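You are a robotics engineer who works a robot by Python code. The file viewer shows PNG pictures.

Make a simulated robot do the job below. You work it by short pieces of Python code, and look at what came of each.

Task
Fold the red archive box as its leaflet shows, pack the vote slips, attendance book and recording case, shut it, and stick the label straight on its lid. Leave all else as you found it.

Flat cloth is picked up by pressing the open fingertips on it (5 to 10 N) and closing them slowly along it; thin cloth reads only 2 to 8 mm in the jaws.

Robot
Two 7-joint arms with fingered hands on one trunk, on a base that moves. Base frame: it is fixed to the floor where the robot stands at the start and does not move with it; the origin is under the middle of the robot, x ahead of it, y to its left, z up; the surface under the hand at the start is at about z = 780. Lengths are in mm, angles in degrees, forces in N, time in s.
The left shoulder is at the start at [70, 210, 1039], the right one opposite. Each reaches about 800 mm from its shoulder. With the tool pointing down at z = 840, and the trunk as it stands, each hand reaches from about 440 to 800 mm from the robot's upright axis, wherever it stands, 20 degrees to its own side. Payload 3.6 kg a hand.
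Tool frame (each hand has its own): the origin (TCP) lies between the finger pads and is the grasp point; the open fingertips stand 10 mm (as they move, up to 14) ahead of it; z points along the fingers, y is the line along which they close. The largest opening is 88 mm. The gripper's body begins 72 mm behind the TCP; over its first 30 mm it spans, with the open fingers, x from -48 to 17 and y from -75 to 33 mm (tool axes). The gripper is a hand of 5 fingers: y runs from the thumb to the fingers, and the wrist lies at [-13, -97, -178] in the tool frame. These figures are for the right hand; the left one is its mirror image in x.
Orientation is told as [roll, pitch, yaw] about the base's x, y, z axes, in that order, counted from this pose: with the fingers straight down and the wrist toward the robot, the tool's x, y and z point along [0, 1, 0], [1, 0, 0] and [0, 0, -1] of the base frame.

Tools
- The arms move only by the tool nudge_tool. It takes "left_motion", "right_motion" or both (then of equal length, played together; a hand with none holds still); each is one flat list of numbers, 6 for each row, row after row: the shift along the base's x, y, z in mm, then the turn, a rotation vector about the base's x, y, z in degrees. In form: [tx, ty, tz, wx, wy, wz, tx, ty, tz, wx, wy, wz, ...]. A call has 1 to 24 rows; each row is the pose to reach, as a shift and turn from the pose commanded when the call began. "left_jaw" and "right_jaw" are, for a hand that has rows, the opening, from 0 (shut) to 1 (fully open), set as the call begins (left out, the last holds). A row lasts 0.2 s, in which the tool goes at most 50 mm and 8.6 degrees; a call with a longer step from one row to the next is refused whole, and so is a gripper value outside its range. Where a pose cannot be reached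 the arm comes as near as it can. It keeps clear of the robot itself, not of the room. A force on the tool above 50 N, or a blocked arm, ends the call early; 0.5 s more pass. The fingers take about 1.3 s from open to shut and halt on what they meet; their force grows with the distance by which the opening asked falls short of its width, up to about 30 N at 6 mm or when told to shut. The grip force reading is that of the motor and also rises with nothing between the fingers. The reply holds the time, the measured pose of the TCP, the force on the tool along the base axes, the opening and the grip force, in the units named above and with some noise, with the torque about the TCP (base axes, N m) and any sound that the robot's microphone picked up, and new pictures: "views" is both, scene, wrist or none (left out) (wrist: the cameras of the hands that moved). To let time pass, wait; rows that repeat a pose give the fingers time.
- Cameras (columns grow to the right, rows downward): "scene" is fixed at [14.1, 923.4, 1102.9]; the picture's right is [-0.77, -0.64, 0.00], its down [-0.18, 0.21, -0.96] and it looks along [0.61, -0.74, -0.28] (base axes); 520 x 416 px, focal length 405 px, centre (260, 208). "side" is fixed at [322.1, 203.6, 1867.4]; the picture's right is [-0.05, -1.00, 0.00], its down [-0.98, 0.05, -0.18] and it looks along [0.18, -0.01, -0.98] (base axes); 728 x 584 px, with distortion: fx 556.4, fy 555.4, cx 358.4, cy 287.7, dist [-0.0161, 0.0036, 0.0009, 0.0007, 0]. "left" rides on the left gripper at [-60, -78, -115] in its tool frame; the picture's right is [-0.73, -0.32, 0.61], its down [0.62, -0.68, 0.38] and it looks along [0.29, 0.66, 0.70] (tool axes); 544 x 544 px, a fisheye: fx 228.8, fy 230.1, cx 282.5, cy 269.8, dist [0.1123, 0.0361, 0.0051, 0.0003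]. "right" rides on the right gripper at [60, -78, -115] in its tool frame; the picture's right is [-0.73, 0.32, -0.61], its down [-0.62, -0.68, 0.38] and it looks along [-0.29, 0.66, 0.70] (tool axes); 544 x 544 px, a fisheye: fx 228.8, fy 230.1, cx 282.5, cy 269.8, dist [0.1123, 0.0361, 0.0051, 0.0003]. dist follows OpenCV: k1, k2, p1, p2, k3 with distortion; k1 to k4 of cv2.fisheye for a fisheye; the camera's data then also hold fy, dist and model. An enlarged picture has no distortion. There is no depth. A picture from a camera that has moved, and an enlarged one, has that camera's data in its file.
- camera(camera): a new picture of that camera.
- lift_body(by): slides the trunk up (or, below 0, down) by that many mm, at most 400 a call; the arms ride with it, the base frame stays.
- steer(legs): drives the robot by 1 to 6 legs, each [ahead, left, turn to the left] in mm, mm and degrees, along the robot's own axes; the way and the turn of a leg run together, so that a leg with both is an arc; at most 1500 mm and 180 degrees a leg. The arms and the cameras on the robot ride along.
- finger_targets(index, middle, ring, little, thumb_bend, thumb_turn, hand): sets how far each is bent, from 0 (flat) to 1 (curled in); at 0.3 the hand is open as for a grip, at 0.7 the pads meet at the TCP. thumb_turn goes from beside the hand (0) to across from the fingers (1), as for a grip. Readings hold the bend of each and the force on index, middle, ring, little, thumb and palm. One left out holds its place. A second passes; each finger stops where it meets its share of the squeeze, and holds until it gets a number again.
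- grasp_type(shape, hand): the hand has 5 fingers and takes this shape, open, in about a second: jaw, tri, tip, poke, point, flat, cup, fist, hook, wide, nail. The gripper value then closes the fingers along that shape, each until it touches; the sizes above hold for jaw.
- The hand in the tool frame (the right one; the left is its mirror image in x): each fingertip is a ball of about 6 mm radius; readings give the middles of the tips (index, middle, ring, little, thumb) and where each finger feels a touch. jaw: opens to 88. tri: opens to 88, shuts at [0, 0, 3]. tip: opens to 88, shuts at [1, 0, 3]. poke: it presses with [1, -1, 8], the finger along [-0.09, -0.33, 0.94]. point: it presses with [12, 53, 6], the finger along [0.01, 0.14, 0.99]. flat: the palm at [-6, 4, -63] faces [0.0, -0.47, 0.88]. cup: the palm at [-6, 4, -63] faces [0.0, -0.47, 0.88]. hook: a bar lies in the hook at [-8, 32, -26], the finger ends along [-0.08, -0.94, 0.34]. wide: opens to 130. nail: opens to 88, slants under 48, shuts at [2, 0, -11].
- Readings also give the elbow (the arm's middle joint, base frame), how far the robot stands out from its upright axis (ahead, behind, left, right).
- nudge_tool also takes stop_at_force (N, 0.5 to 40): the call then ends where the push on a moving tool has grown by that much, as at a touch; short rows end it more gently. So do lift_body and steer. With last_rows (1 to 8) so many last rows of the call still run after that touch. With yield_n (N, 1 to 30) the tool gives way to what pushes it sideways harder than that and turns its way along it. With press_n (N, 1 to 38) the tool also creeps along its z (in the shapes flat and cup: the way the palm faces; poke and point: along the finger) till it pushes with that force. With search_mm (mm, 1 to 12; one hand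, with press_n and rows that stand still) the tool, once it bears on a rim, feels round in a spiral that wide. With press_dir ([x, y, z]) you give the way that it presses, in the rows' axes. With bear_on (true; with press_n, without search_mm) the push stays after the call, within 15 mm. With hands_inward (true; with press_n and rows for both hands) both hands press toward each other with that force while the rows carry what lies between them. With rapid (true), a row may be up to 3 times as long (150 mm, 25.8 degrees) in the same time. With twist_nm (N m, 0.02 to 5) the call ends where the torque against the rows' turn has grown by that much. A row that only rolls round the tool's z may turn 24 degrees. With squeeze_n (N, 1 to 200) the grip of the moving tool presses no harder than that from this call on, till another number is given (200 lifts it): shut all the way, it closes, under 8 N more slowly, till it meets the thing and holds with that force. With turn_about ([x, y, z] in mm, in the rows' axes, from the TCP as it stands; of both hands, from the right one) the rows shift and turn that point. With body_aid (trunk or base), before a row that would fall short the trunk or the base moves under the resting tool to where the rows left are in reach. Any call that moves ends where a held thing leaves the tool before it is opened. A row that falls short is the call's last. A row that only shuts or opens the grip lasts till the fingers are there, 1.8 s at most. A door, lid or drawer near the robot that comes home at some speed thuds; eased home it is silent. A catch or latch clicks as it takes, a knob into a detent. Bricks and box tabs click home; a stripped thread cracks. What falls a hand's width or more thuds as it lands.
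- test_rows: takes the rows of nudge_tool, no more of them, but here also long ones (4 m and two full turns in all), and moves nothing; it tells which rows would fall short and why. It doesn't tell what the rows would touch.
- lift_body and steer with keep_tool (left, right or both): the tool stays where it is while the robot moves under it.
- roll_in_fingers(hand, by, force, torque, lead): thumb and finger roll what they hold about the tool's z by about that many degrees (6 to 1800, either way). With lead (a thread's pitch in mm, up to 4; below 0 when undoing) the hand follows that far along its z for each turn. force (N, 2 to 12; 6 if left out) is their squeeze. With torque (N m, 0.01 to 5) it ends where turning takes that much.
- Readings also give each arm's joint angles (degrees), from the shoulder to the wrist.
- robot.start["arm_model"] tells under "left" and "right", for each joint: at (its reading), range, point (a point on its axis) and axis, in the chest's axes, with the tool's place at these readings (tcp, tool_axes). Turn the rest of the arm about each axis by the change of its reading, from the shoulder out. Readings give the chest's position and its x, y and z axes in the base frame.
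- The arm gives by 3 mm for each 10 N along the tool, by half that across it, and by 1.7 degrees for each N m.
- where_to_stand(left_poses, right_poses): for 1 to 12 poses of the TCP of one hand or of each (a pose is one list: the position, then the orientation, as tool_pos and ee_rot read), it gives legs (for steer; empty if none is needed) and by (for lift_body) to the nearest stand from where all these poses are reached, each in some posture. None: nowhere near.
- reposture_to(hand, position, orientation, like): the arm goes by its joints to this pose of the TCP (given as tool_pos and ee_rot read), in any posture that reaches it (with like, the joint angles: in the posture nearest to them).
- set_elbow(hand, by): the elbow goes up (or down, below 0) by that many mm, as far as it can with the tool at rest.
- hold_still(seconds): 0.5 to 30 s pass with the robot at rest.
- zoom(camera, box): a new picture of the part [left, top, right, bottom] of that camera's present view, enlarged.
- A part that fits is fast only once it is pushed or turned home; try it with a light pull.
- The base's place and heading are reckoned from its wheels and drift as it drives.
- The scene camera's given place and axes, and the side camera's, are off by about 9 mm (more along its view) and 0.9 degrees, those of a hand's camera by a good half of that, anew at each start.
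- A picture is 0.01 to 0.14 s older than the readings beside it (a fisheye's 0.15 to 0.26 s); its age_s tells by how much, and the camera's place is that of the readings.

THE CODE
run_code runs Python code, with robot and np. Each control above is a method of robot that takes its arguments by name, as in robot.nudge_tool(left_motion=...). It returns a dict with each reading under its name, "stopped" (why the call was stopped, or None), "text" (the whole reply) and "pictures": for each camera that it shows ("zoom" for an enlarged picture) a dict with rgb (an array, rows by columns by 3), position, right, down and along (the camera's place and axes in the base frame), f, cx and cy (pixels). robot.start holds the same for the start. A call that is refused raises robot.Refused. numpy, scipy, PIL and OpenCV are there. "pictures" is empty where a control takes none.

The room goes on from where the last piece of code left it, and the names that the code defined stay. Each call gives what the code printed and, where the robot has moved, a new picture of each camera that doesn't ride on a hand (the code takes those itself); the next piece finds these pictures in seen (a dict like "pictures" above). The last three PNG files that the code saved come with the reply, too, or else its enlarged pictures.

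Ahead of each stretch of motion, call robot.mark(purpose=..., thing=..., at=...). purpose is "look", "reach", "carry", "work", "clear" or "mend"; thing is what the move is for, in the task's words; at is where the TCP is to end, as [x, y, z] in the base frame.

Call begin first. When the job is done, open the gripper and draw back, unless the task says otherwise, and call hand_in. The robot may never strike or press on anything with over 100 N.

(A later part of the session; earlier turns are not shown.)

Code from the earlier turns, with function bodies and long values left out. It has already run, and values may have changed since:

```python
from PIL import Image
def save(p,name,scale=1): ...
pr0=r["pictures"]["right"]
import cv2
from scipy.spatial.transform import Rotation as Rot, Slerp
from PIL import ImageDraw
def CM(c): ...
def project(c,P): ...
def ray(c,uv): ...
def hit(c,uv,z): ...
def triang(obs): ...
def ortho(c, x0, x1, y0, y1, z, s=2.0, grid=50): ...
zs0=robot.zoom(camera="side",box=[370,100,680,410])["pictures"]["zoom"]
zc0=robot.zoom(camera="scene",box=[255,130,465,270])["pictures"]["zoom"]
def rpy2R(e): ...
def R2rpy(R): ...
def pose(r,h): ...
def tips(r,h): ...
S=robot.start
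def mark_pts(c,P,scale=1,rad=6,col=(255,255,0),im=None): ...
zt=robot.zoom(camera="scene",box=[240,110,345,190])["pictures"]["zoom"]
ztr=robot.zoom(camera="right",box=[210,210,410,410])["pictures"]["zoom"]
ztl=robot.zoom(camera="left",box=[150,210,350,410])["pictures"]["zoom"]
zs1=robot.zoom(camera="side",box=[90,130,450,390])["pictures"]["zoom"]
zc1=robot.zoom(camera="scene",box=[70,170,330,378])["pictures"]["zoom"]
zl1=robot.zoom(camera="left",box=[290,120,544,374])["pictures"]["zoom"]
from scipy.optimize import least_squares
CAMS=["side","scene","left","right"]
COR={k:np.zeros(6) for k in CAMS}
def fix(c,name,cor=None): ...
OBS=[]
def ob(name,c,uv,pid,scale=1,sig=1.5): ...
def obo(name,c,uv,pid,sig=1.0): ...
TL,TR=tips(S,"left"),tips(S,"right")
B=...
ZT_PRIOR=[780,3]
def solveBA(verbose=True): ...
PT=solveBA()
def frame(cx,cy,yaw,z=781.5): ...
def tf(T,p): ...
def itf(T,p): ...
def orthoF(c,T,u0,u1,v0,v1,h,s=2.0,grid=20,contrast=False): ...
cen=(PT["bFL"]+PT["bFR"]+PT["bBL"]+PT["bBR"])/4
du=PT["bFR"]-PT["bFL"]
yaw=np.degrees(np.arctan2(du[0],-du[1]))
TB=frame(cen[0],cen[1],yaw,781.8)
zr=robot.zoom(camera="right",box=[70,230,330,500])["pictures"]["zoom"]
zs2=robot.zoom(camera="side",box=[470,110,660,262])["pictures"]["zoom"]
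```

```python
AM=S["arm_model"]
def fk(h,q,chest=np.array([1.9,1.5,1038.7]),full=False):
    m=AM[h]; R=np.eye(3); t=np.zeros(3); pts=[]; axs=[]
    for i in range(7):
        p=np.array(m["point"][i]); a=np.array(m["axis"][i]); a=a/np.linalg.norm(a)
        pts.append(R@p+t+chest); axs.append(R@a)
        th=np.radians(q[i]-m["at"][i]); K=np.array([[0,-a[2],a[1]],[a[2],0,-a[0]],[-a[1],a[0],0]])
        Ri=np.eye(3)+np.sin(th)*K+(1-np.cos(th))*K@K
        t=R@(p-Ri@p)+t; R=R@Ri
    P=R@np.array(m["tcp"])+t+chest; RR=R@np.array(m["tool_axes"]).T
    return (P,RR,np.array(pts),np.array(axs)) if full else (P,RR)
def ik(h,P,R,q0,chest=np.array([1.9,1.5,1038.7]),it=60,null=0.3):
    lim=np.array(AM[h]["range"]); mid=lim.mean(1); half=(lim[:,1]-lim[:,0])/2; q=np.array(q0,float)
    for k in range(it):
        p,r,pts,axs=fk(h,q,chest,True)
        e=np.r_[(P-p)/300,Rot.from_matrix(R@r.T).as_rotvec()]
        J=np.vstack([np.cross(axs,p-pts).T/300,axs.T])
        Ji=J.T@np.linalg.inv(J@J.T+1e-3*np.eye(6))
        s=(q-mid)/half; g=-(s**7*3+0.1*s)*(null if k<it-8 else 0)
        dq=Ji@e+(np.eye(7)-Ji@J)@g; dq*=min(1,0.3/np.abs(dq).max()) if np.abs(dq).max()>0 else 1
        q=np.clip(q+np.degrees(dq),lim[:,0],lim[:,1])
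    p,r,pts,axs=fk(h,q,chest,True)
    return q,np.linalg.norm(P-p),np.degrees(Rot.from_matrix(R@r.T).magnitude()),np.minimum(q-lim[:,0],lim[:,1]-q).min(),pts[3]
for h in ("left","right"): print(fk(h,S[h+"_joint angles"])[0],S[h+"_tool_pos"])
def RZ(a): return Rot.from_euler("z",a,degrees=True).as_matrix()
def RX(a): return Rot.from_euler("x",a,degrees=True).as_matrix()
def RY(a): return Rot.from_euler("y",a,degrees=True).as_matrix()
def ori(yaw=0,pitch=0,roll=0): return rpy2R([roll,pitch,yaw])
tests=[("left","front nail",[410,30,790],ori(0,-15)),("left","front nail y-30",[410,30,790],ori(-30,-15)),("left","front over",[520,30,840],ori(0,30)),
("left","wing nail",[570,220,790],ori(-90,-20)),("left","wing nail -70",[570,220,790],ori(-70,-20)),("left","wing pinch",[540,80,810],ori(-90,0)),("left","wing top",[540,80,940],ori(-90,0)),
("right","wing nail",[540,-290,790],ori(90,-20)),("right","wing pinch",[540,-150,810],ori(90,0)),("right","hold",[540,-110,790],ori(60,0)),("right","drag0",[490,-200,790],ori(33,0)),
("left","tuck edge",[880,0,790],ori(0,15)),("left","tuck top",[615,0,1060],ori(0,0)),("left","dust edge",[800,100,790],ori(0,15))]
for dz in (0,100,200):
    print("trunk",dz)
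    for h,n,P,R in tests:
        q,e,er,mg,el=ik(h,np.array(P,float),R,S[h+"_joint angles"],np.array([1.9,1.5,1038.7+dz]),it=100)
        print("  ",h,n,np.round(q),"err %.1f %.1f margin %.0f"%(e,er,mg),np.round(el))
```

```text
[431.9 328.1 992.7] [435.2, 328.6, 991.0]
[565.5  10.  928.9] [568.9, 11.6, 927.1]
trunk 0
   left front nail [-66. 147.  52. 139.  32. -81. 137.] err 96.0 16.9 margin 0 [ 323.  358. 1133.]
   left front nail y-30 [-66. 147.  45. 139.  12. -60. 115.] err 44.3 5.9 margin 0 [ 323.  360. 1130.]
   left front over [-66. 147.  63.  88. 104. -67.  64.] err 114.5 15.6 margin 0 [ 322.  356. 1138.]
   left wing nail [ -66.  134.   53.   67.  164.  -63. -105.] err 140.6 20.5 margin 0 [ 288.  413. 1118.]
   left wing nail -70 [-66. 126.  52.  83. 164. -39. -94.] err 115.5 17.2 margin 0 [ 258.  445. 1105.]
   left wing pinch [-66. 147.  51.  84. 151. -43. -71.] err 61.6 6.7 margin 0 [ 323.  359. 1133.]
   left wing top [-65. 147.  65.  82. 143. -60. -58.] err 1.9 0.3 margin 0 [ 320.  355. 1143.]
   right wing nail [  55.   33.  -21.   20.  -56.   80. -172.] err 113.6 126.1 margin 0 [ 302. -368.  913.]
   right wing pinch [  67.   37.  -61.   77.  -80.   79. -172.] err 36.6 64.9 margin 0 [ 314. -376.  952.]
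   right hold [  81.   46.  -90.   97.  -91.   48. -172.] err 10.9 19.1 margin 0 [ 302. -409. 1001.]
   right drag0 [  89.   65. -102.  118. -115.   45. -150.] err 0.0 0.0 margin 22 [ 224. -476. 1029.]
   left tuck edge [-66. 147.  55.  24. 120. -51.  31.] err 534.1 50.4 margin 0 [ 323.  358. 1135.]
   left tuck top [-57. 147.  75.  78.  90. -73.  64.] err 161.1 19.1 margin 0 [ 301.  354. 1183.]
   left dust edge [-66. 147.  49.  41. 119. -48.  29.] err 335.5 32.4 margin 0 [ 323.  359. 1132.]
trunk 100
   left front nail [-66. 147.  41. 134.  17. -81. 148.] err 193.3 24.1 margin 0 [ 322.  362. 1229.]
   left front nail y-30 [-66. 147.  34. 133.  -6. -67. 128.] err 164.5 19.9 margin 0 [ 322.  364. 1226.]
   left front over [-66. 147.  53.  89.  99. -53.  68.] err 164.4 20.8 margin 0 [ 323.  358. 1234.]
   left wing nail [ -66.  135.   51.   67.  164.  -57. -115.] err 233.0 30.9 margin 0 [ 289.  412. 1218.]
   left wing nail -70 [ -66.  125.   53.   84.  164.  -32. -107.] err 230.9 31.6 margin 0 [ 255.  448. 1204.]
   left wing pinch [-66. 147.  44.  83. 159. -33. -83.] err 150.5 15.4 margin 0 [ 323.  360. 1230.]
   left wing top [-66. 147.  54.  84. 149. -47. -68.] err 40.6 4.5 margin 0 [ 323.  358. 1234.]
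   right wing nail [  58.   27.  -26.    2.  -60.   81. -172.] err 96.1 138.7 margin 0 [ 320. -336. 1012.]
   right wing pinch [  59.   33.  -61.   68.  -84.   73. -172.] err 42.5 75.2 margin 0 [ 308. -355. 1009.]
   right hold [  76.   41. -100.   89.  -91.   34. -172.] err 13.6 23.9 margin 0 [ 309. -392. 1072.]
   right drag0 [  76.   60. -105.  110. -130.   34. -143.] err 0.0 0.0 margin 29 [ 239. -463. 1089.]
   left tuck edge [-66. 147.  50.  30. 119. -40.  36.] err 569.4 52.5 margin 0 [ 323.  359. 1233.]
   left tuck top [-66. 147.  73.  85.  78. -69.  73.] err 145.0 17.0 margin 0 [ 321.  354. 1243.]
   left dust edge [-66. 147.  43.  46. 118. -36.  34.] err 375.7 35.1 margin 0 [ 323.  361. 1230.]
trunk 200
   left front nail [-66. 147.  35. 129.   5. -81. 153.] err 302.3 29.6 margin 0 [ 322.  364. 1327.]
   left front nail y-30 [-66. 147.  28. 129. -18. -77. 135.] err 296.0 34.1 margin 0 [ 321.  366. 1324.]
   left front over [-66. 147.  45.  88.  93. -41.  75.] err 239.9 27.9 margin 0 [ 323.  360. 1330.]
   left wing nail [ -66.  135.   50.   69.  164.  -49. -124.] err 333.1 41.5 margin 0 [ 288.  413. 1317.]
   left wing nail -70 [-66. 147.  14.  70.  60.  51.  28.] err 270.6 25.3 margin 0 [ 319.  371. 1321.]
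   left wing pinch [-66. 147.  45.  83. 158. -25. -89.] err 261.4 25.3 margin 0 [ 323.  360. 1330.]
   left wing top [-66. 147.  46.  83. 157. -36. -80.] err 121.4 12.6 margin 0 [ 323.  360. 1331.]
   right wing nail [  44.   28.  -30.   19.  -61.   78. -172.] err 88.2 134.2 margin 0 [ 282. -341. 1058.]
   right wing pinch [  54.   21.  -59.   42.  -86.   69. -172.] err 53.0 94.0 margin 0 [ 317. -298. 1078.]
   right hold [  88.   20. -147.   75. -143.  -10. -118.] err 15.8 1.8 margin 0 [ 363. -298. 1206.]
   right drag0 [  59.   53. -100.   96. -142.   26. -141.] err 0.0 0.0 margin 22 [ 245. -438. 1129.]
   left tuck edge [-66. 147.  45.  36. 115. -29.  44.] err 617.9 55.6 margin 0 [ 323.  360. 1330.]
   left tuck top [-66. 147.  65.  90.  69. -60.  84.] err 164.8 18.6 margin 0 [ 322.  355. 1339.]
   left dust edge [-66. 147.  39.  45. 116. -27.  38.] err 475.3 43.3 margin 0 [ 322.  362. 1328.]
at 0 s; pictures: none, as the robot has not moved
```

```python
CH0=np.array([1.9,1.5,1038.7])
def ik0(h,P,R,q0,chest,it=40):
    q=np.array(q0,float)
    for k in range(it):
        p,r,pts,axs=fk(h,q,chest,True)
        e=np.r_[(P-p)/300,Rot.from_matrix(R@r.T).as_rotvec()]
        J=np.vstack([np.cross(axs,p-pts).T/300,axs.T])
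        if np.linalg.norm(e)<5e-4: break
        dq=J.T@np.linalg.solve(J@J.T+1e-4*np.eye(6),e); m=np.abs(dq).max()
        q=q+np.degrees(dq*min(1,0.3/m))
    return q,np.linalg.norm(e),J,pts
def marg(h,q):
    lim=np.array(AM[h]["range"]); qq=(q+180)%360-180
    return np.minimum(qq-lim[:,0],lim[:,1]-qq).min()
def ikscan(h,P,R,chest=CH0,q0=None,branch=-1):
    if q0 is None: q0=[50,50,50*(1 if h=="left" else -1),90,(90 if h=="left" else 90),-50,0]
    q,e,J,pts=ik0(h,P,R,q0,chest,80)
    if e>3e-3: return None
    best=None
    for sg in (1,-1):
        qq=q.copy(); n0=None; JJ=J; pp=pts
        for k in range(30):
            for flip in (0,1):
                q2=qq.copy()
                if flip: q2[4]+=180; q2[5]*=-1; q2[6]+=180
                q2=(q2+180)%360-180
                if branch==0 or np.sign(q2[5])==branch:
                    m=marg(h,q2); sc=min(m,25)-max(0,900-pp[3][2])*0.3-0.01*abs(q2[1]-50)
                    if best is None or sc>best[0]: best=(sc,m,q2,pp[3])
            n=np.linalg.svd(JJ)[2][-1]
            n=n*sg if n0 is None else n*np.sign(n@n0); n0=n
            qq,e,JJ,pp=ik0(h,P,R,qq+n*9,chest,5)
    return best[1:] if best else None
for dz in (0,100,200):
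    print("trunk",dz)
    for h,n,P,R in tests:
        b=ikscan(h,np.array(P,float),R,CH0+[0,0,dz])
        print("  ",h,n,None if b is None else (np.round(b[1]),round(b[0]),np.round(b[2])))
```

```text
trunk 0
   left front nail (array([ 122.,   -2., -140.,  135.,   40.,  -75.,  154.]), 6, array([ 339.,  181., 1185.]))
   left front nail y-30 (array([ 65.,  44., -89., 138.,  17., -71.,  71.]), 6, array([287., 403., 938.]))
   left front over (array([ 115.,   12., -128.,   83.,  115.,  -61.,   59.]), 19, array([ 352.,  251., 1154.]))
   left wing nail (array([ 80.,  45., -96.,  58., 151., -71., -96.]), 10, array([302., 408., 997.]))
   left wing nail -70 (array([ 61.,  55., -66.,  79., 125., -54., -68.]), 27, array([249., 445., 952.]))
   left wing pinch (array([  90.,   36., -100.,   83.,  122.,  -55.,  -55.]), 26, array([ 335.,  366., 1037.]))
   left wing top (array([ 112.,   34., -111.,   82.,  139.,  -61.,  -55.]), 20, array([ 323.,  358., 1133.]))
   right wing nail (array([  86.,   53., -108.,   59.,  159.,  -75., -104.]), 5, array([ 275., -439., 1016.]))
   right wing pinch (array([  98.,   43., -112.,   83.,  133.,  -55.,  -67.]), 26, array([ 313., -398., 1061.]))
   right hold (array([ 82.,  46., -92.,  97.,  90., -47., -11.]), 34, array([ 302., -410., 1006.]))
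   right drag0 (array([ 102.,   63., -118.,  118.,   66.,  -39.,   34.]), 26, array([ 231., -472., 1058.]))
   left tuck edge None
   left tuck top (array([ 135.,    4., -128.,   68.,  114.,  -60.,   55.]), 19, array([ 300.,  208., 1244.]))
   left dust edge None
trunk 100
   left front nail (array([-16.,  -9., -30., 124., -35., -65.,  21.]), 14, array([ 14., 148., 843.]))
   left front nail y-30 (array([ 49.,  43., -91., 127.,   0., -61.,  71.]), 17, array([254., 397., 979.]))
   left front over (array([  99.,   13., -123.,   80.,   99.,  -59.,   64.]), 22, array([ 372.,  256., 1172.]))
   left wing nail (array([  68.,   36.,  -93.,   42.,  151.,  -73., -107.]), 8, array([ 314.,  369., 1041.]))
   left wing nail -70 (array([ 58.,  49., -79.,  67., 139., -48., -87.]), 25, array([ 262.,  423., 1028.]))
   left wing pinch (array([ 74.,  33., -93.,  76., 112., -53., -60.]), 28, array([ 332.,  353., 1064.]))
   left wing top (array([  99.,   35., -108.,   84.,  130.,  -54.,  -57.]), 27, array([ 334.,  364., 1173.]))
   right wing nail (array([  71.,   44., -103.,   43.,  160.,  -77., -115.]), 4, array([ 294., -404., 1055.]))
   right wing pinch (array([ 76.,  41., -96.,  76., 119., -55., -70.]), 26, array([ 312., -389., 1076.]))
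   right hold (array([ 68.,  42., -89.,  90.,  84., -40., -16.]), 41, array([ 298., -395., 1047.]))
   right drag0 (array([ 32.,  55., -49., 110.,  50., -54.,  14.]), 27, array([ 189., -448.,  983.]))
   left tuck edge None
   left tuck top (array([ 124.,    8., -124.,   78.,   95.,  -56.,   70.]), 23, array([ 332.,  229., 1300.]))
   left dust edge None
trunk 200
   left front nail (array([-11.,   3., -36., 108., -37., -55.,  44.]), 26, array([ 32., 213., 933.]))
   left front nail y-30 (array([ 35.,  38., -88., 110., -13., -49.,  73.]), 32, array([ 218.,  378., 1028.]))
   left front over (array([  83.,   11., -119.,   70.,   87.,  -56.,   63.]), 25, array([ 371.,  244., 1189.]))
   left wing nail None
   left wing nail -70 (array([  47.,   34.,  -65.,   42.,  134.,  -56., -102.]), 25, array([ 273.,  361., 1065.]))
   left wing pinch (array([ 63.,  26., -92.,  61., 114., -49., -73.]), 32, array([ 327.,  318., 1110.]))
   left wing top (array([ 79.,  34., -95.,  79., 115., -53., -58.]), 28, array([ 334.,  359., 1185.]))
   right wing nail None
   right wing pinch (array([ 63.,  33., -91.,  61., 118., -53., -82.]), 28, array([ 312., -354., 1115.]))
   right hold (array([ 59.,  35., -91.,  75.,  87., -31., -29.]), 50, array([ 297., -363., 1099.]))
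   right drag0 (array([  74.,   50., -120.,   96.,   27.,  -20.,   61.]), 27, array([ 274., -428., 1164.]))
   left tuck edge None
   left tuck top (array([ 109.,   11., -118.,   82.,   74.,  -57.,   80.]), 24, array([ 363.,  244., 1326.]))
   left dust edge None
at 0 s; pictures: none, as the robot has not moved
```

```python
from scipy.interpolate import PchipInterpolator
ST={"r":S}
LOG=[]
def rd(): return ST["r"]
def upd(r,show=True):
    if "left_tool_pos" in r: ST["r"]=r; LOG.append({k:v for k,v in r.items() if k!="pictures"})
    if show: brief(r)
    return r
def brief(r):
    print("t",r.get("clock"),"stopped:",r.get("stopped"))
    for h in ("left","right"):
        if h+"_tool_pos" in r:
            print(" ",h[0].upper(),r[h+"_tool_pos"],r[h+"_ee_rot"],"F",r[h+"_ft_force"],"w",r[h+"_gripper_width"],"ff",r.get(h+"_finger forces"),"q",np.round(r[h+"_joint angles"]).astype(int).tolist())
    known=("clock","left_","right_","trunk travel","robot x","stands out","chest")
    for ln in r["text"].split("\n"):
        if not ln.startswith(known): print("  >",ln)
def cur(h): return pose(rd(),h)
def chest(): return np.array(rd()["chest position"],float)
def dense(P0,R0_,wps,off=np.zeros(3)):
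    Ps=[P0+R0_@off]+[np.array(w[0],float)+w[1]@off for w in wps]; Rs=[R0_]+[w[1] for w in wps]
    s=[0]
    for i in range(1,len(Ps)):
        s.append(s[-1]+max(np.linalg.norm(Ps[i]-Ps[i-1]),np.degrees(Rot.from_matrix(Rs[i]@Rs[i-1].T).magnitude())*3,1e-3))
    t=np.linspace(0,s[-1],400); t[-1]=s[-1]
    RR=Slerp(s,Rot.from_matrix(Rs))(np.clip(t,0,s[-1]))
    PP=(PchipInterpolator(s,np.array(Ps))(t) if len(s)>2 else np.array(Ps[0])+np.outer(t/s[-1],Ps[1]-Ps[0]))-RR.apply(off)
    return PP,RR
def cost(PP,RR,step,ang):
    d=np.linalg.norm(np.diff(PP,axis=0),axis=1)/step; a=np.degrees((RR[1:]*RR[:-1].inv()).magnitude())/ang
    return np.r_[0,np.cumsum(np.maximum(np.maximum(d,a),1e-9))]
def plan(left=None,right=None,step=35,ang=7,off=None,start=None,nmin=1,ease=True):
    D={}
    for h,w in (("left",left),("right",right)):
        if w:
            P0,R0_=(start or {}).get(h) or cur(h)
            PP,RR=dense(P0,R0_,w,np.array((off or {}).get(h,np.zeros(3)),float)); D[h]=(PP,RR,cost(PP,RR,step,ang),P0,R0_)
    tot=max(v[2][-1] for v in D.values()); n=max(nmin,int(np.ceil(tot+(1 if ease and tot>2 else 0))))
    w=np.ones(n)
    if ease and tot>2: w[0]=w[-1]=0.5
    fr=np.cumsum(w)/w.sum(); out={}
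    for h,(PP,RR,c,P0,R0_) in D.items():
        idx=np.interp(fr*c[-1],c,np.arange(len(c))); sl=Slerp(np.arange(len(c)),RR)
        out[h]=[(P0,R0_)]+[(np.array([np.interp(i,np.arange(len(c)),PP[:,k]) for k in range(3)]),sl(min(i,len(c)-1)).as_matrix()) for i in idx]
    return out
def rows_of(seq,i0=0,i1=None):
    P0,R0_=seq[i0]
    return [float(x) for P,R in seq[i0+1:i1] for x in np.r_[P-P0,Rot.from_matrix(R@R0_.T).as_rotvec(degrees=True)]]
def run(pl,show=True,**kw):
    n=len(next(iter(pl.values())))-1; i=0; k=int(np.ceil(n/np.ceil(n/24)))
    while i<n:
        a={h+"_motion":rows_of(seq,i,min(n,i+k)+1) for h,seq in pl.items()}
        r=upd(robot.nudge_tool(**a,**kw),False); i+=k
        if r["stopped"]: break
    if show: brief(r)
    return r
def test(pl):
    a={}
    for h,seq in pl.items():
        n=len(seq)-1; idx=[0]+sorted(set(np.round(np.linspace(1,n,min(n,24))).astype(int)))
        a[h+"_motion"]=rows_of([seq[i] for i in idx])
    print(robot.test_rows(**a)["text"])
def move(left=None,right=None,step=35,ang=7,off=None,nmin=1,ease=True,show=True,**kw):
    return run(plan(left,right,step,ang,off,None,nmin,ease),show,**kw)
def Z(cam,box):
    return fix(robot.zoom(camera=cam,box=[int(round(b)) for b in box])["pictures"]["zoom"],cam)
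def C(cam): return fix(robot.camera(camera=cam)["pictures"][cam],cam)
FULL={n:fix({k:v for k,v in S["pictures"][n].items() if k!="rgb"},n) for n in ("side","scene")}
def Zat(cam,P,half):
    c=FULL[cam] if cam in FULL else C(cam); uv=project(c,np.array(P,float)); W,H={"side":(728,584),"scene":(520,416)}.get(cam,(544,544))
    hw=half*c["f"]/np.linalg.norm(np.array(P)-c["position"]); hh=hw*H/W
    u=np.clip(uv[0],hw,W-hw); v=np.clip(uv[1],hh,H-hh)
    return Z(cam,[max(0,u-hw),max(0,v-hh),min(W,u+hw),min(H,v+hh)])
TB1=frame(470,-35,0,781.8)
tests=[("right","predrag",tf(TB,[30,18,60]),ori(18)),("right","drag0",tf(TB,[30,18,10]),ori(18)),("right","drag1",tf(TB1,[30,18,10]),ori(45)),
("left","fw0",[345,30,790],ori(-30,-15)),("left","fw0b",[345,30,790],ori(-45,-15)),("left","fw0c",[345,30,790],ori(-30,0)),("left","fw1",[440,30,840],ori(-30,20)),
("left","plough",[595,240,805],ori(-90,0)),("left","plough70",[565,235,805],ori(-70,0)),("left","wingnail",[470,220,790],ori(-90,-15)),("left","earnail",[580,135,790],ori(-90,-15))]
for dz in (50,100,150):
    print("trunk",dz)
    for h,n,P,R in tests:
        b=ikscan(h,np.array(P,float),R,CH0+[0,0,dz])
        print("  ",h,n,None if b is None else (np.round(b[1]),round(b[0]),np.round(b[2])))
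```

```text
trunk 50
   right predrag (array([ 107.,   57., -124.,  122.,   52.,  -46.,   65.]), 22, array([ 254., -454., 1128.]))
   right drag0 (array([  95.,   57., -120.,  119.,   42.,  -45.,   67.]), 25, array([ 260., -452., 1090.]))
   right drag1 (array([ 73.,  44., -92., 112.,  55., -49.,  33.]), 32, array([ 301., -401., 1018.]))
   left fw0 (array([ 46.,  44., -89., 143.,  -1., -76.,  70.]), 1, array([242., 403., 921.]))
   left fw0b (array([  62.,   50., -102.,  142.,    5.,  -56.,   68.]), 2, array([261., 427., 983.]))
   left fw0c (array([  77.,   37., -108.,  139.,   26.,  -75.,   84.]), 5, array([ 323.,  372., 1021.]))
   left fw1 (array([ 108.,   24., -120.,  111.,   82.,  -54.,   59.]), 27, array([ 350.,  311., 1166.]))
   left plough (array([  90.,   36., -118.,   52.,  148.,  -66.,  -93.]), 15, array([ 333.,  369., 1079.]))
   left plough70 (array([  93.,   50., -115.,   78.,  132.,  -45.,  -64.]), 32, array([ 288.,  427., 1088.]))
   left wingnail (array([ 73.,  62., -94.,  90., 138., -55., -88.]), 26, array([ 230.,  468., 1037.]))
   left earnail (array([ 74.,  35., -92.,  59., 140., -61., -88.]), 20, array([ 326.,  365., 1018.]))
trunk 100
   right predrag (array([  95.,   57., -120.,  119.,   42.,  -45.,   67.]), 25, array([ 260., -452., 1140.]))
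   right drag0 (array([  87.,   54., -120.,  114.,   33.,  -42.,   72.]), 27, array([ 269., -443., 1114.]))
   right drag1 (array([ 62.,  42., -87., 107.,  48., -48.,  29.]), 33, array([ 289., -394., 1025.]))
   left fw0 (array([ 38.,  44., -89., 136.,  -9., -69.,  69.]), 8, array([217., 403., 949.]))
   left fw0b (array([ 44.,  50., -92., 135.,  -0., -51.,  60.]), 9, array([223., 425., 980.]))
   left fw0c (array([  75.,   34., -117.,  134.,   18.,  -70.,   89.]), 10, array([ 326.,  361., 1060.]))
   left fw1 (array([  99.,   23., -120.,  109.,   74.,  -53.,   62.]), 27, array([ 359.,  309., 1174.]))
   left plough (array([  83.,   33., -115.,   45.,  148.,  -65.,  -98.]), 16, array([ 338.,  355., 1095.]))
   left plough70 (array([ 73.,  49., -92.,  74., 117., -49., -62.]), 32, array([ 282.,  424., 1074.]))
   left wingnail (array([ 61.,  59., -86.,  84., 135., -56., -92.]), 25, array([ 232.,  457., 1052.]))
   left earnail (array([ 71.,  31., -95.,  51., 144., -60., -96.]), 20, array([ 331.,  345., 1047.]))
trunk 150
   right predrag (array([  87.,   54., -120.,  114.,   33.,  -42.,   72.]), 27, array([ 269., -443., 1164.]))
   right drag0 (array([ 31.,  50., -57., 108.,  30., -55.,  38.]), 26, array([ 195., -428., 1011.]))
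   right drag1 (array([ 57.,  40., -88., 101.,  44., -43.,  28.]), 38, array([ 283., -383., 1050.]))
   left fw0 (array([ 33.,  43., -90., 128., -16., -62.,  72.]), 16, array([201., 398., 984.]))
   left fw0b (array([ 36.,  48., -89., 126.,  -7., -45.,  60.]), 18, array([ 203.,  418., 1005.]))
   left fw0c (array([  76.,   29., -127.,  127.,   10.,  -65.,   99.]), 16, array([ 338.,  337., 1107.]))
   left fw1 (array([  90.,   23., -118.,  105.,   65.,  -54.,   62.]), 27, array([ 361.,  309., 1176.]))
   left plough (array([  75.,   27., -113.,   33.,  150.,  -67., -104.]), 14, array([ 342.,  326., 1106.]))
   left plough70 (array([ 66.,  46., -89.,  67., 117., -48., -67.]), 33, array([ 284.,  409., 1094.]))
   left wingnail (array([ 55.,  54., -85.,  76., 136., -55., -99.]), 26, array([ 239.,  442., 1076.]))
   left earnail (array([  65.,   25.,  -94.,   38.,  146.,  -63., -104.]), 18, array([ 333.,  312., 1067.]))
at 0 s; pictures: none, as the robot has not moved
```

```python
Ppre=tf(TB,[30,18,110])
robot.mark(purpose="reach",thing="red archive box (flat blank)",at=tf(TB,[30,18,12]).round().tolist())
upd(robot.lift_body(by=120))
try:
    upd(robot.reposture_to(hand="right",position=Ppre.round(1).tolist(),orientation=[0,0,18],like=[85,55,-110,118,45,-45,60]))
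except robot.Refused as e: print("refused",e)
print(chest())
```

```text
t 2.1 stopped: None
  L [435.7, 329.5, 1108.5] [-0.1, 0.2, 0.0] F [-0.1, 0.2, -0.1] w 87.6 ff [0.0, 0.0, 0.0, 0.0, 0.1, 0.0] q [3, 107, 15, 126, 90, -65, 43]
  R [568.1, 11.6, 1044.4] [-0.2, 0.1, 0.0] F [-0.8, -0.4, -0.2] w 87.2 ff [0.0, 0.0, 0.1, 0.1, 0.0, 0.0] q [102, 18, -93, 93, -115, 81, -102]
t 5.8 stopped: None
  L [435.5, 328.3, 1111.7] [-0.1, 0.1, 0.0] F [-0.3, 0.2, 0.6] w 87.6 ff [0.0, 0.0, 0.1, 0.0, 0.0, 0.0] q [3, 108, 15, 126, 90, -65, 43]
  R [492.7, -185.2, 891.1] [0.1, 0.0, 18.1] F [-0.5, 0.5, -0.9] w 87.6 ff [0.0, 0.0, 0.0, 0.0, 0.0, 0.0] q [88, 60, -105, 121, 48, -52, 59]
[   2.5    0.5 1156.9]
at 6 s; pictures: scene, side
```

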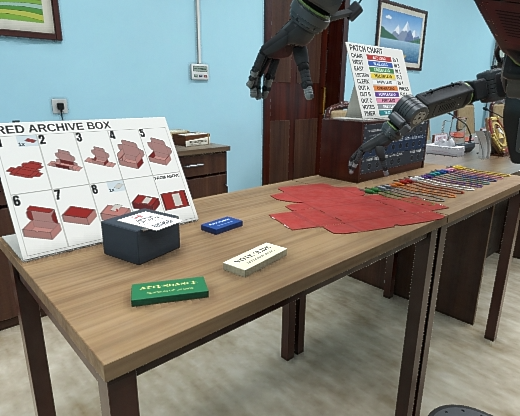

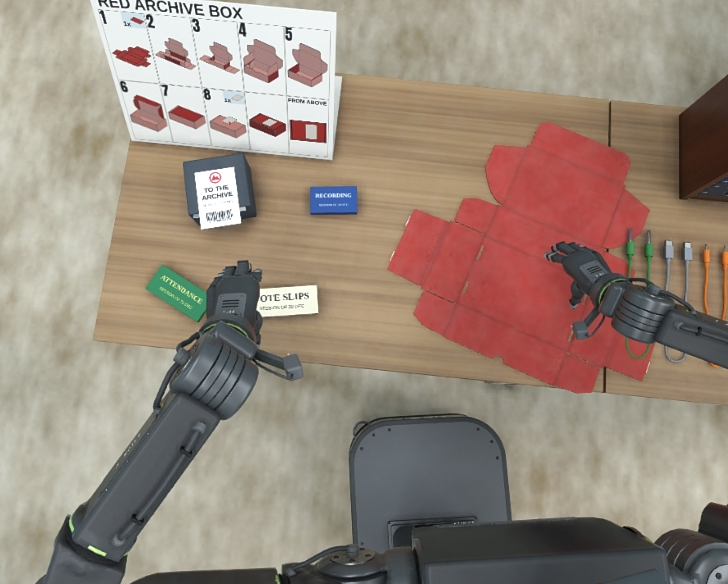

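```python
Pd=tf(TB,[30,18,0]); Rh=ori(18,0.8,0)
move(right=[([Pd[0],Pd[1],803],Rh)],step=35,show=False)
r=move(right=[([Pd[0],Pd[1],786],Rh)],step=3,ease=False,stop_at_force=5)
print(tips(r,"right"))
z=Zat("scene",cur("right")[0]+[0,0,30],110); mark_pts(z,tips(r,"right"),2).save("a.png")
z2=Zat("side",cur("right")[0],110); mark_pts(z2,tips(r,"right"),1.5).save("b.png")
```

```text
t 9.1 stopped: stopped in row 6 (right hand): the force on the tool changed by as much as was asked; the commanded pose now lies on the row's line, as far along as the tool got
  L [435.5, 328.4, 1111.7] [-0.1, 0.1, 0.0] F [0.1, 0.2, -0.4] w 87.6 ff [0.1, 0.0, 0.0, 0.1, 0.0, 0.0] q [3, 107, 15, 126, 90, -65, 43]
  R [491.5, -185.4, 792.4] [-0.1, 0.1, 18.1] F [0.4, -0.5, 1.2] w 87.7 ff [0.1, 1.6, 0.0, 0.0, 0.0, 0.0] q [74, 56, -107, 112, 32, -44, 66]
  > right joints allow a turn about the tool's z of: [140.0, -30.0]
  > stopped in row 6 (right hand): the force on the tool changed by as much as was asked; the commanded pose now lies on the row's line, as far along as the tool got
[[ 536.2 -165.5  790.2]
 [ 540.4 -179.1  789.4]
 [ 546.  -191.7  792.5]
 [ 548.  -205.   808.2]
 [ 444.4 -201.   791. ]]
at 9 s; pictures: scene, side, a.png, b.png
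```

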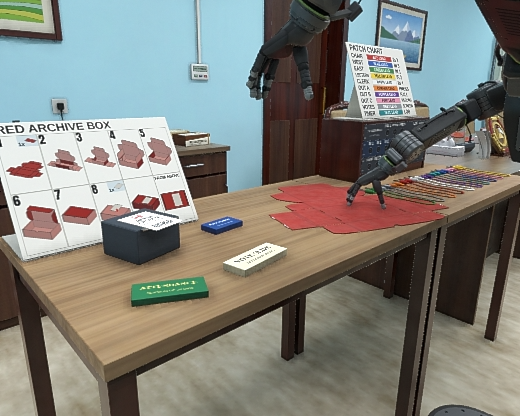

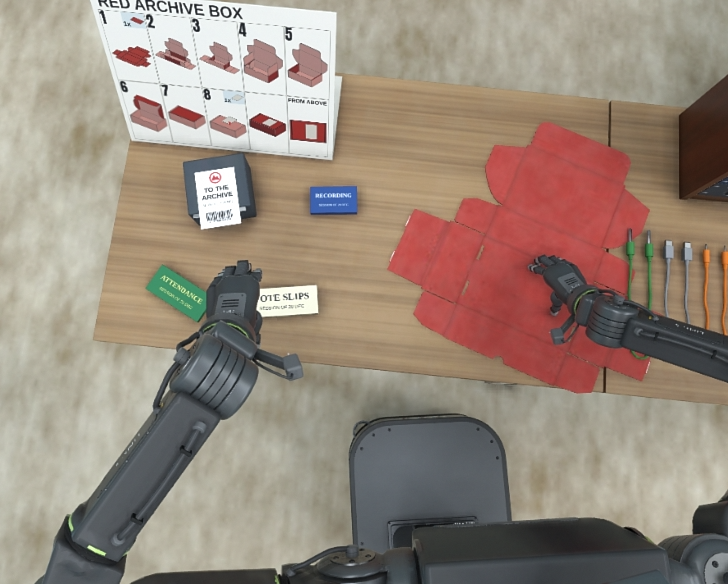

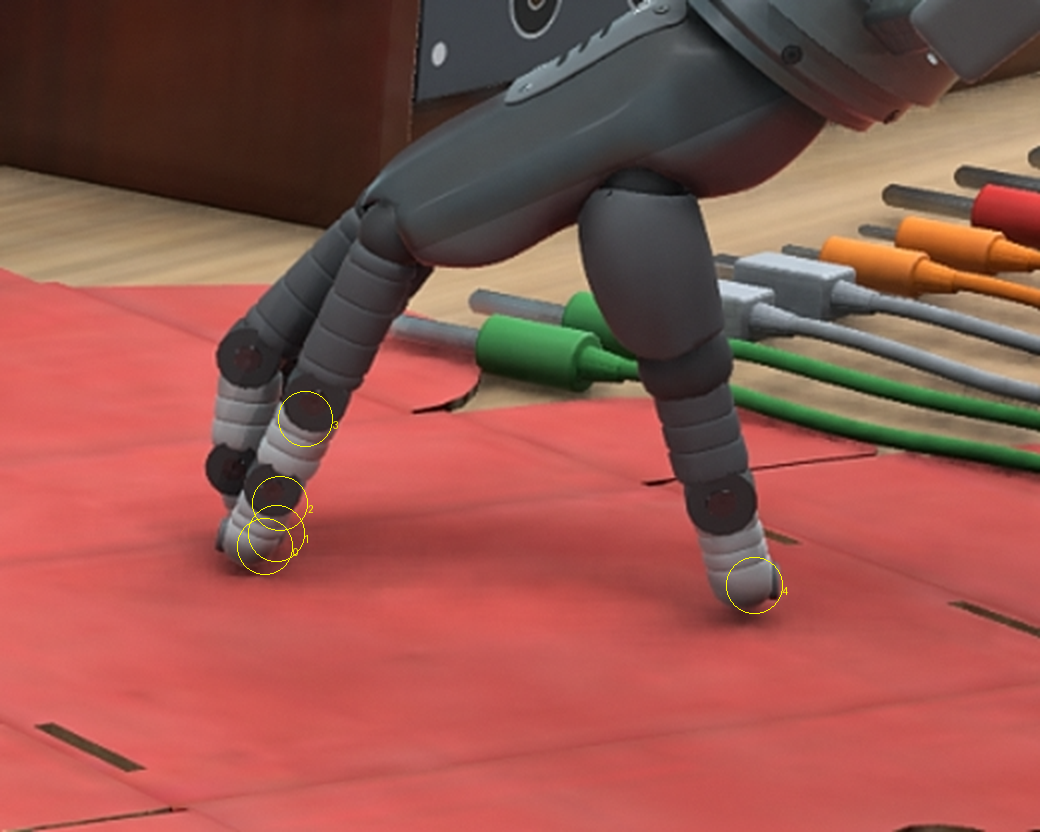

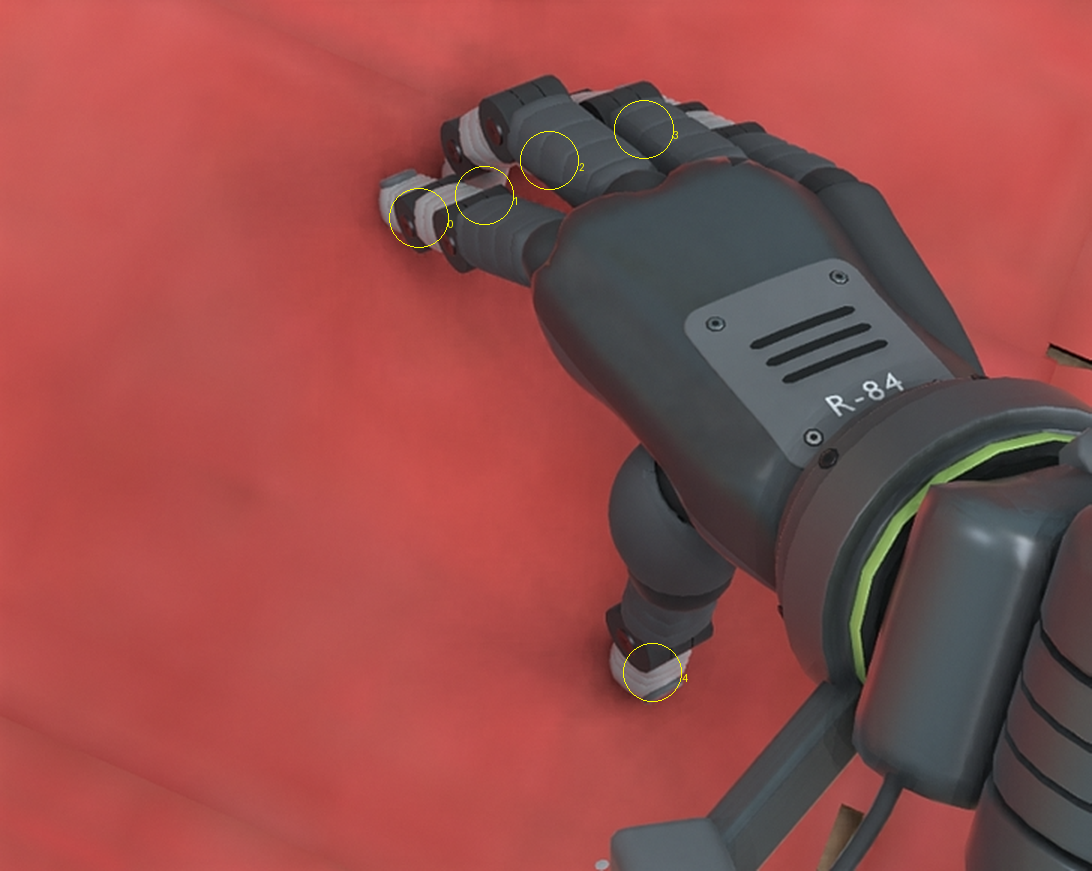

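```python
def nominal(c,name):
    d={k:v for k,v in c.items() if k!="rgb"}
    M=Rot.from_rotvec(np.radians(COR[name][3:])).as_matrix()@CM(c)
    d["right"],d["down"],d["along"]=M; d["position"]=np.array(c["position"])-COR[name][:3]@M
    return d
T_=tips(r,"right")
ob("scene",nominal(z,"scene"),(252,541),T_[0],2,4); ob("scene",nominal(z,"scene"),(742,578),T_[4],2,4)
ob("side",nominal(z2,"side"),(403,196),T_[0],1.5,4); ob("side",nominal(z2,"side"),(648,663),T_[4],1.5,4)
ZT_PRIOR[:]=[781,0.7]
PT=solveBA()
FULL={n:fix({k:v for k,v in S["pictures"][n].items() if k!="rgb"},n) for n in ("side","scene")}
cen=(PT["bFL"]+PT["bFR"]+PT["bBL"]+PT["bBR"])/4
du=PT["bFR"]-PT["bFL"]; yaw=np.degrees(np.arctan2(du[0],-du[1])); print(cen,yaw,PT["tFL"])
ZT=781.0
TB=frame(cen[0],cen[1],yaw,ZT); TB1=frame(470,-35,0,ZT)
P,R=cur("right"); pl_=itf(TB,P); Rl=TB[:3,:3].T@R
wps=[]
for f,g in ((0.35,0.25),(0.7,0.65),(1,1)):
    Tm=frame(cen[0]+(470-cen[0])*f,cen[1]+(-35-cen[1])*f,yaw*(1-g),ZT); wps.append((tf(Tm,pl_),Tm[:3,:3]@Rl))
pl=plan(right=wps,step=12,ang=3); test(pl)
robot.mark(purpose="carry",thing="red archive box (flat blank)",at=wps[-1][0].round().tolist())
r=run(pl,press_n=8,bear_on=True)
zz=Z("side",[300,70,700,420]); orthoF(zz,TB1,-330,400,-200,400,2,1.7,grid=50).save("a.png")
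```

```text
side [7.42, 2.38, -2.9, -0.38, 0.34, -0.08]
scene [2.81, -11.91, -6.35, 0.03, 1.01, -0.19]
left [-0.16, 0.05, -2.1, -0.14, 0.21, -0.53]
right [-0.55, 2.03, 4.01, -0.23, -0.22, -0.17]
zt 780.9762491877772
rms 0.6586400490282355
  big scene [619.2   3.3 924.3] [-2.8 -1.1]
  big scene bEFL [-2.5 -0.2]
  big side [ 536.2 -165.5  790.2] [2.1 3.3]
[ 488.2 -151.7  784. ] -27.44879864430359 [438.  704.2 780.8]
every row is in reach
right fingertips at the last pose, as now bent (base frame): [[519.0, -25.0, 790.0], [529.0, -35.0, 789.0], [540.0, -44.0, 792.0], [548.0, -54.0, 808.0], [453.0, -99.0, 792.0]]
t 12.1 stopped: None
  L [433.5, 327.9, 1111.7] [-0.1, 0.1, 0.0] F [-0.6, 0.4, -0.9] w 87.6 ff [0.0, 0.0, 0.1, 0.0, 0.1, 0.0] q [3, 107, 15, 126, 90, -65, 43]
  R [489.2, -65.5, 792.0] [-0.6, 0.0, 44.9] F [-0.4, -3.8, 10.5] w 87.8 ff [0.1, 10.4, 0.0, 0.0, 0.0, 0.0] q [78, 39, -110, 105, 44, -36, 45]
  > right joints allow a turn about the tool's z of: [150.0, -10.0]
at 12 s; pictures: scene, side, a.png
```

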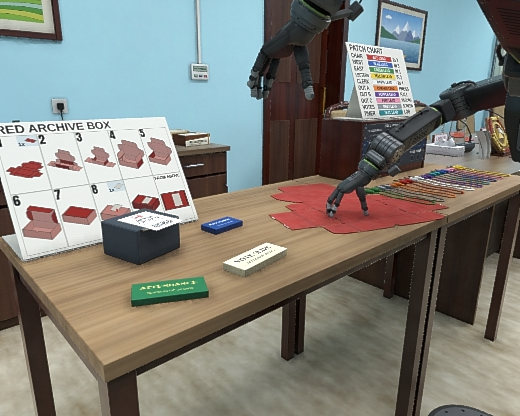

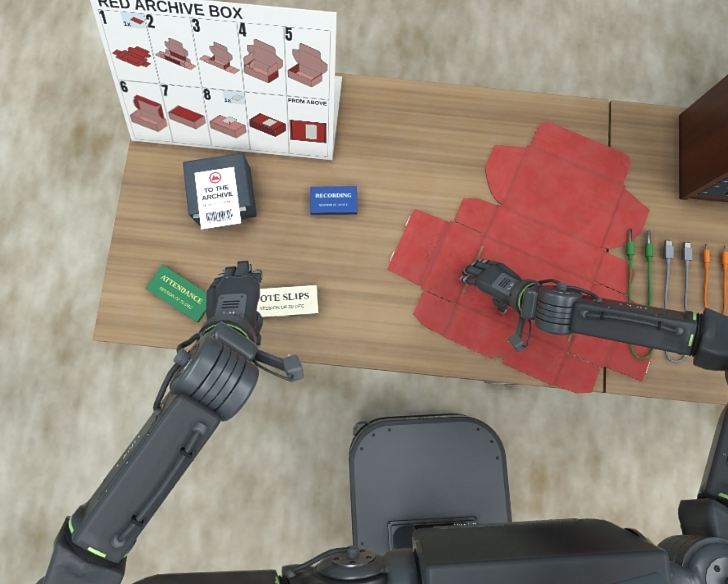

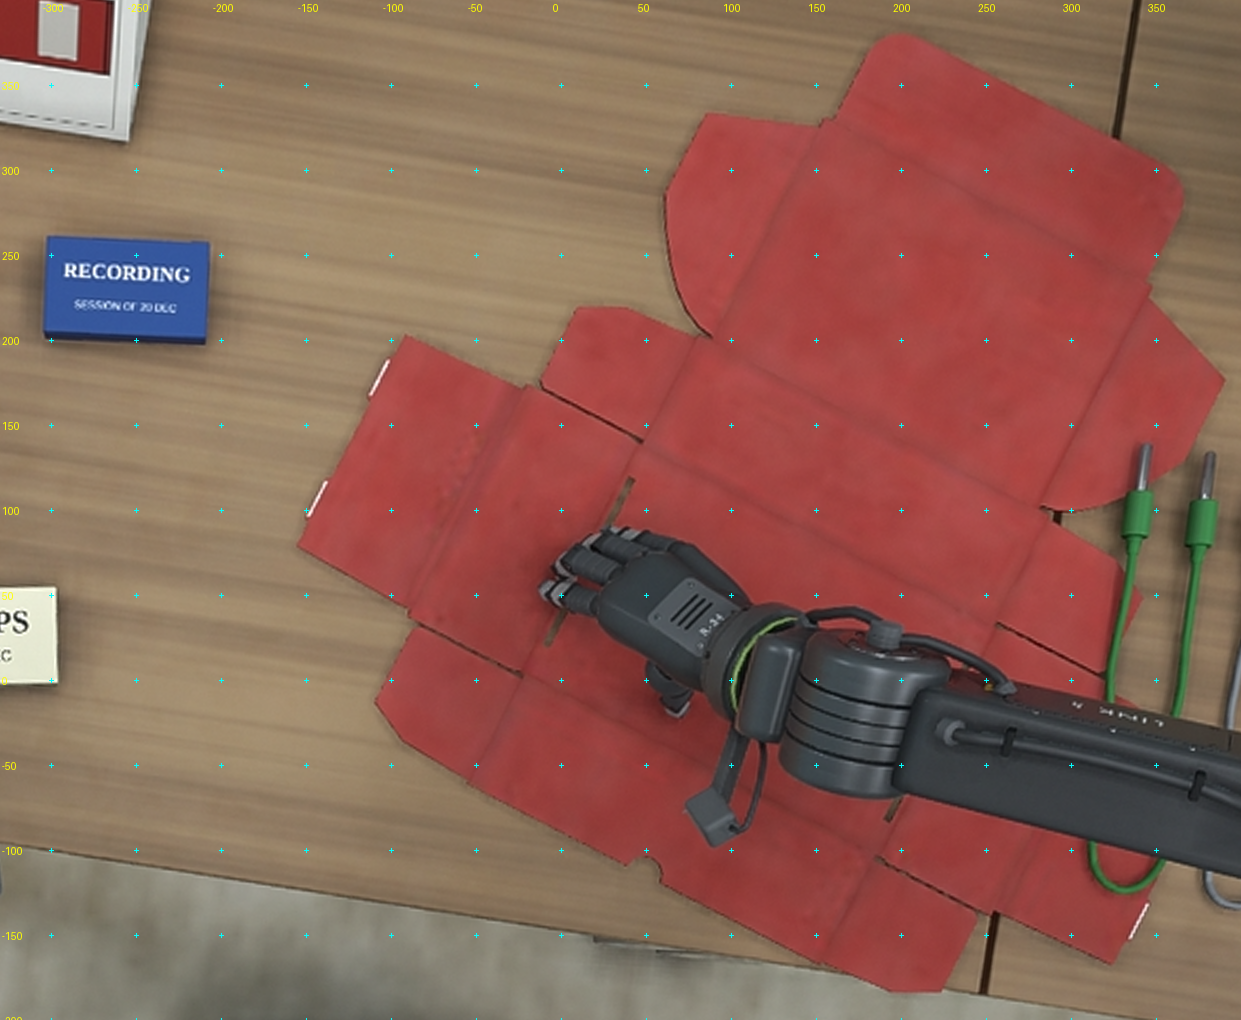

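```python
zs3=Z("side",[370,100,680,410])
a=np.array(orthoF(fix(zs0,"side"),TB,-290,290,-170,390,2,2,grid=1000)).astype(int); b=np.array(orthoF(zs3,TB,-290,290,-170,390,2,2,grid=1000)).astype(int)
Image.fromarray(np.clip(128+3*(a-b),0,255).astype(np.uint8)).save("a.png")
print(r["text"])
z=Zat("scene",tf(TB,[-200,0,10]),130); save(z,"b.png",2)
z=C("right"); save(z,"c.png",2)
```

```text
clock: 12.1
left_tool_pos: [433.5, 327.9, 1111.7]
left_ee_rot: [-0.1, 0.1, 0.0]
left_ft_force: [-0.6, 0.4, -0.9]
left_torque: [0.01, -0.01, -0.03]
left_gripper_width: 87.6
left_finger_force: 0.1
left_shape: jaw
left_bend: [0.3, 0.3, 0.3, 0.3, 0.3, 0.97]
left_finger forces: [0.0, 0.0, 0.1, 0.0, 0.1, 0.0]
left_fingertips: [[-5.5, 48.9, 2.4], [9.4, 49.8, 3.3], [23.0, 50.1, 0.0], [35.8, 47.0, -15.8], [0.1, -50.3, 1.4]]
left_joint angles: [3.0, 107.3, 14.7, 126.0, 90.0, -65.2, 43.3]
left_elbow: [92.6, 502.8, 1259.8]
right_tool_pos: [489.2, -65.5, 792.0]
right_ee_rot: [-0.6, 0.0, 44.9]
right_ft_force: [-0.4, -3.8, 10.5]
right_still pressing with: 8
right_torque: [0.26, -0.43, -0.14]
right_gripper_width: 87.8
right_finger_force: 0.0
right_shape: jaw
right_bend: [0.3, 0.32, 0.3, 0.3, 0.3, 0.97]
right_finger forces: [0.1, 10.4, 0.0, 0.0, 0.0, 0.0]
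right_fingertips: [[5.0, 48.7, 2.1], [-8.0, 48.7, 5.0], [-22.9, 49.9, -0.1], [-36.2, 47.6, -15.8], [-0.2, -49.6, 1.5]]
right_touch: [-, [-7.0, 49.6, 9.7], -, -, -]
right_joint angles: [77.6, 39.2, -109.7, 105.2, 44.0, -36.0, 44.8]
right_elbow: [314.7, -382.7, 1093.6]
right joints allow a turn about the tool's z of: [150.0, -10.0]
trunk travel left (down, up): [-696.0, 244.0]
robot x, y, heading: [-1.7, -1.9, 0.1]
stands out: [558.0, 267.0, 577.0, 454.0]
chest position: [-0.1, 0.6, 1159.7]
chest axes: [[1.0, -0.0001, -0.0008], [0.0001, 1.0, 0.0], [0.0008, 0.0, 1.0]]
at 12 s; pictures: a.png, b.png, c.png
```

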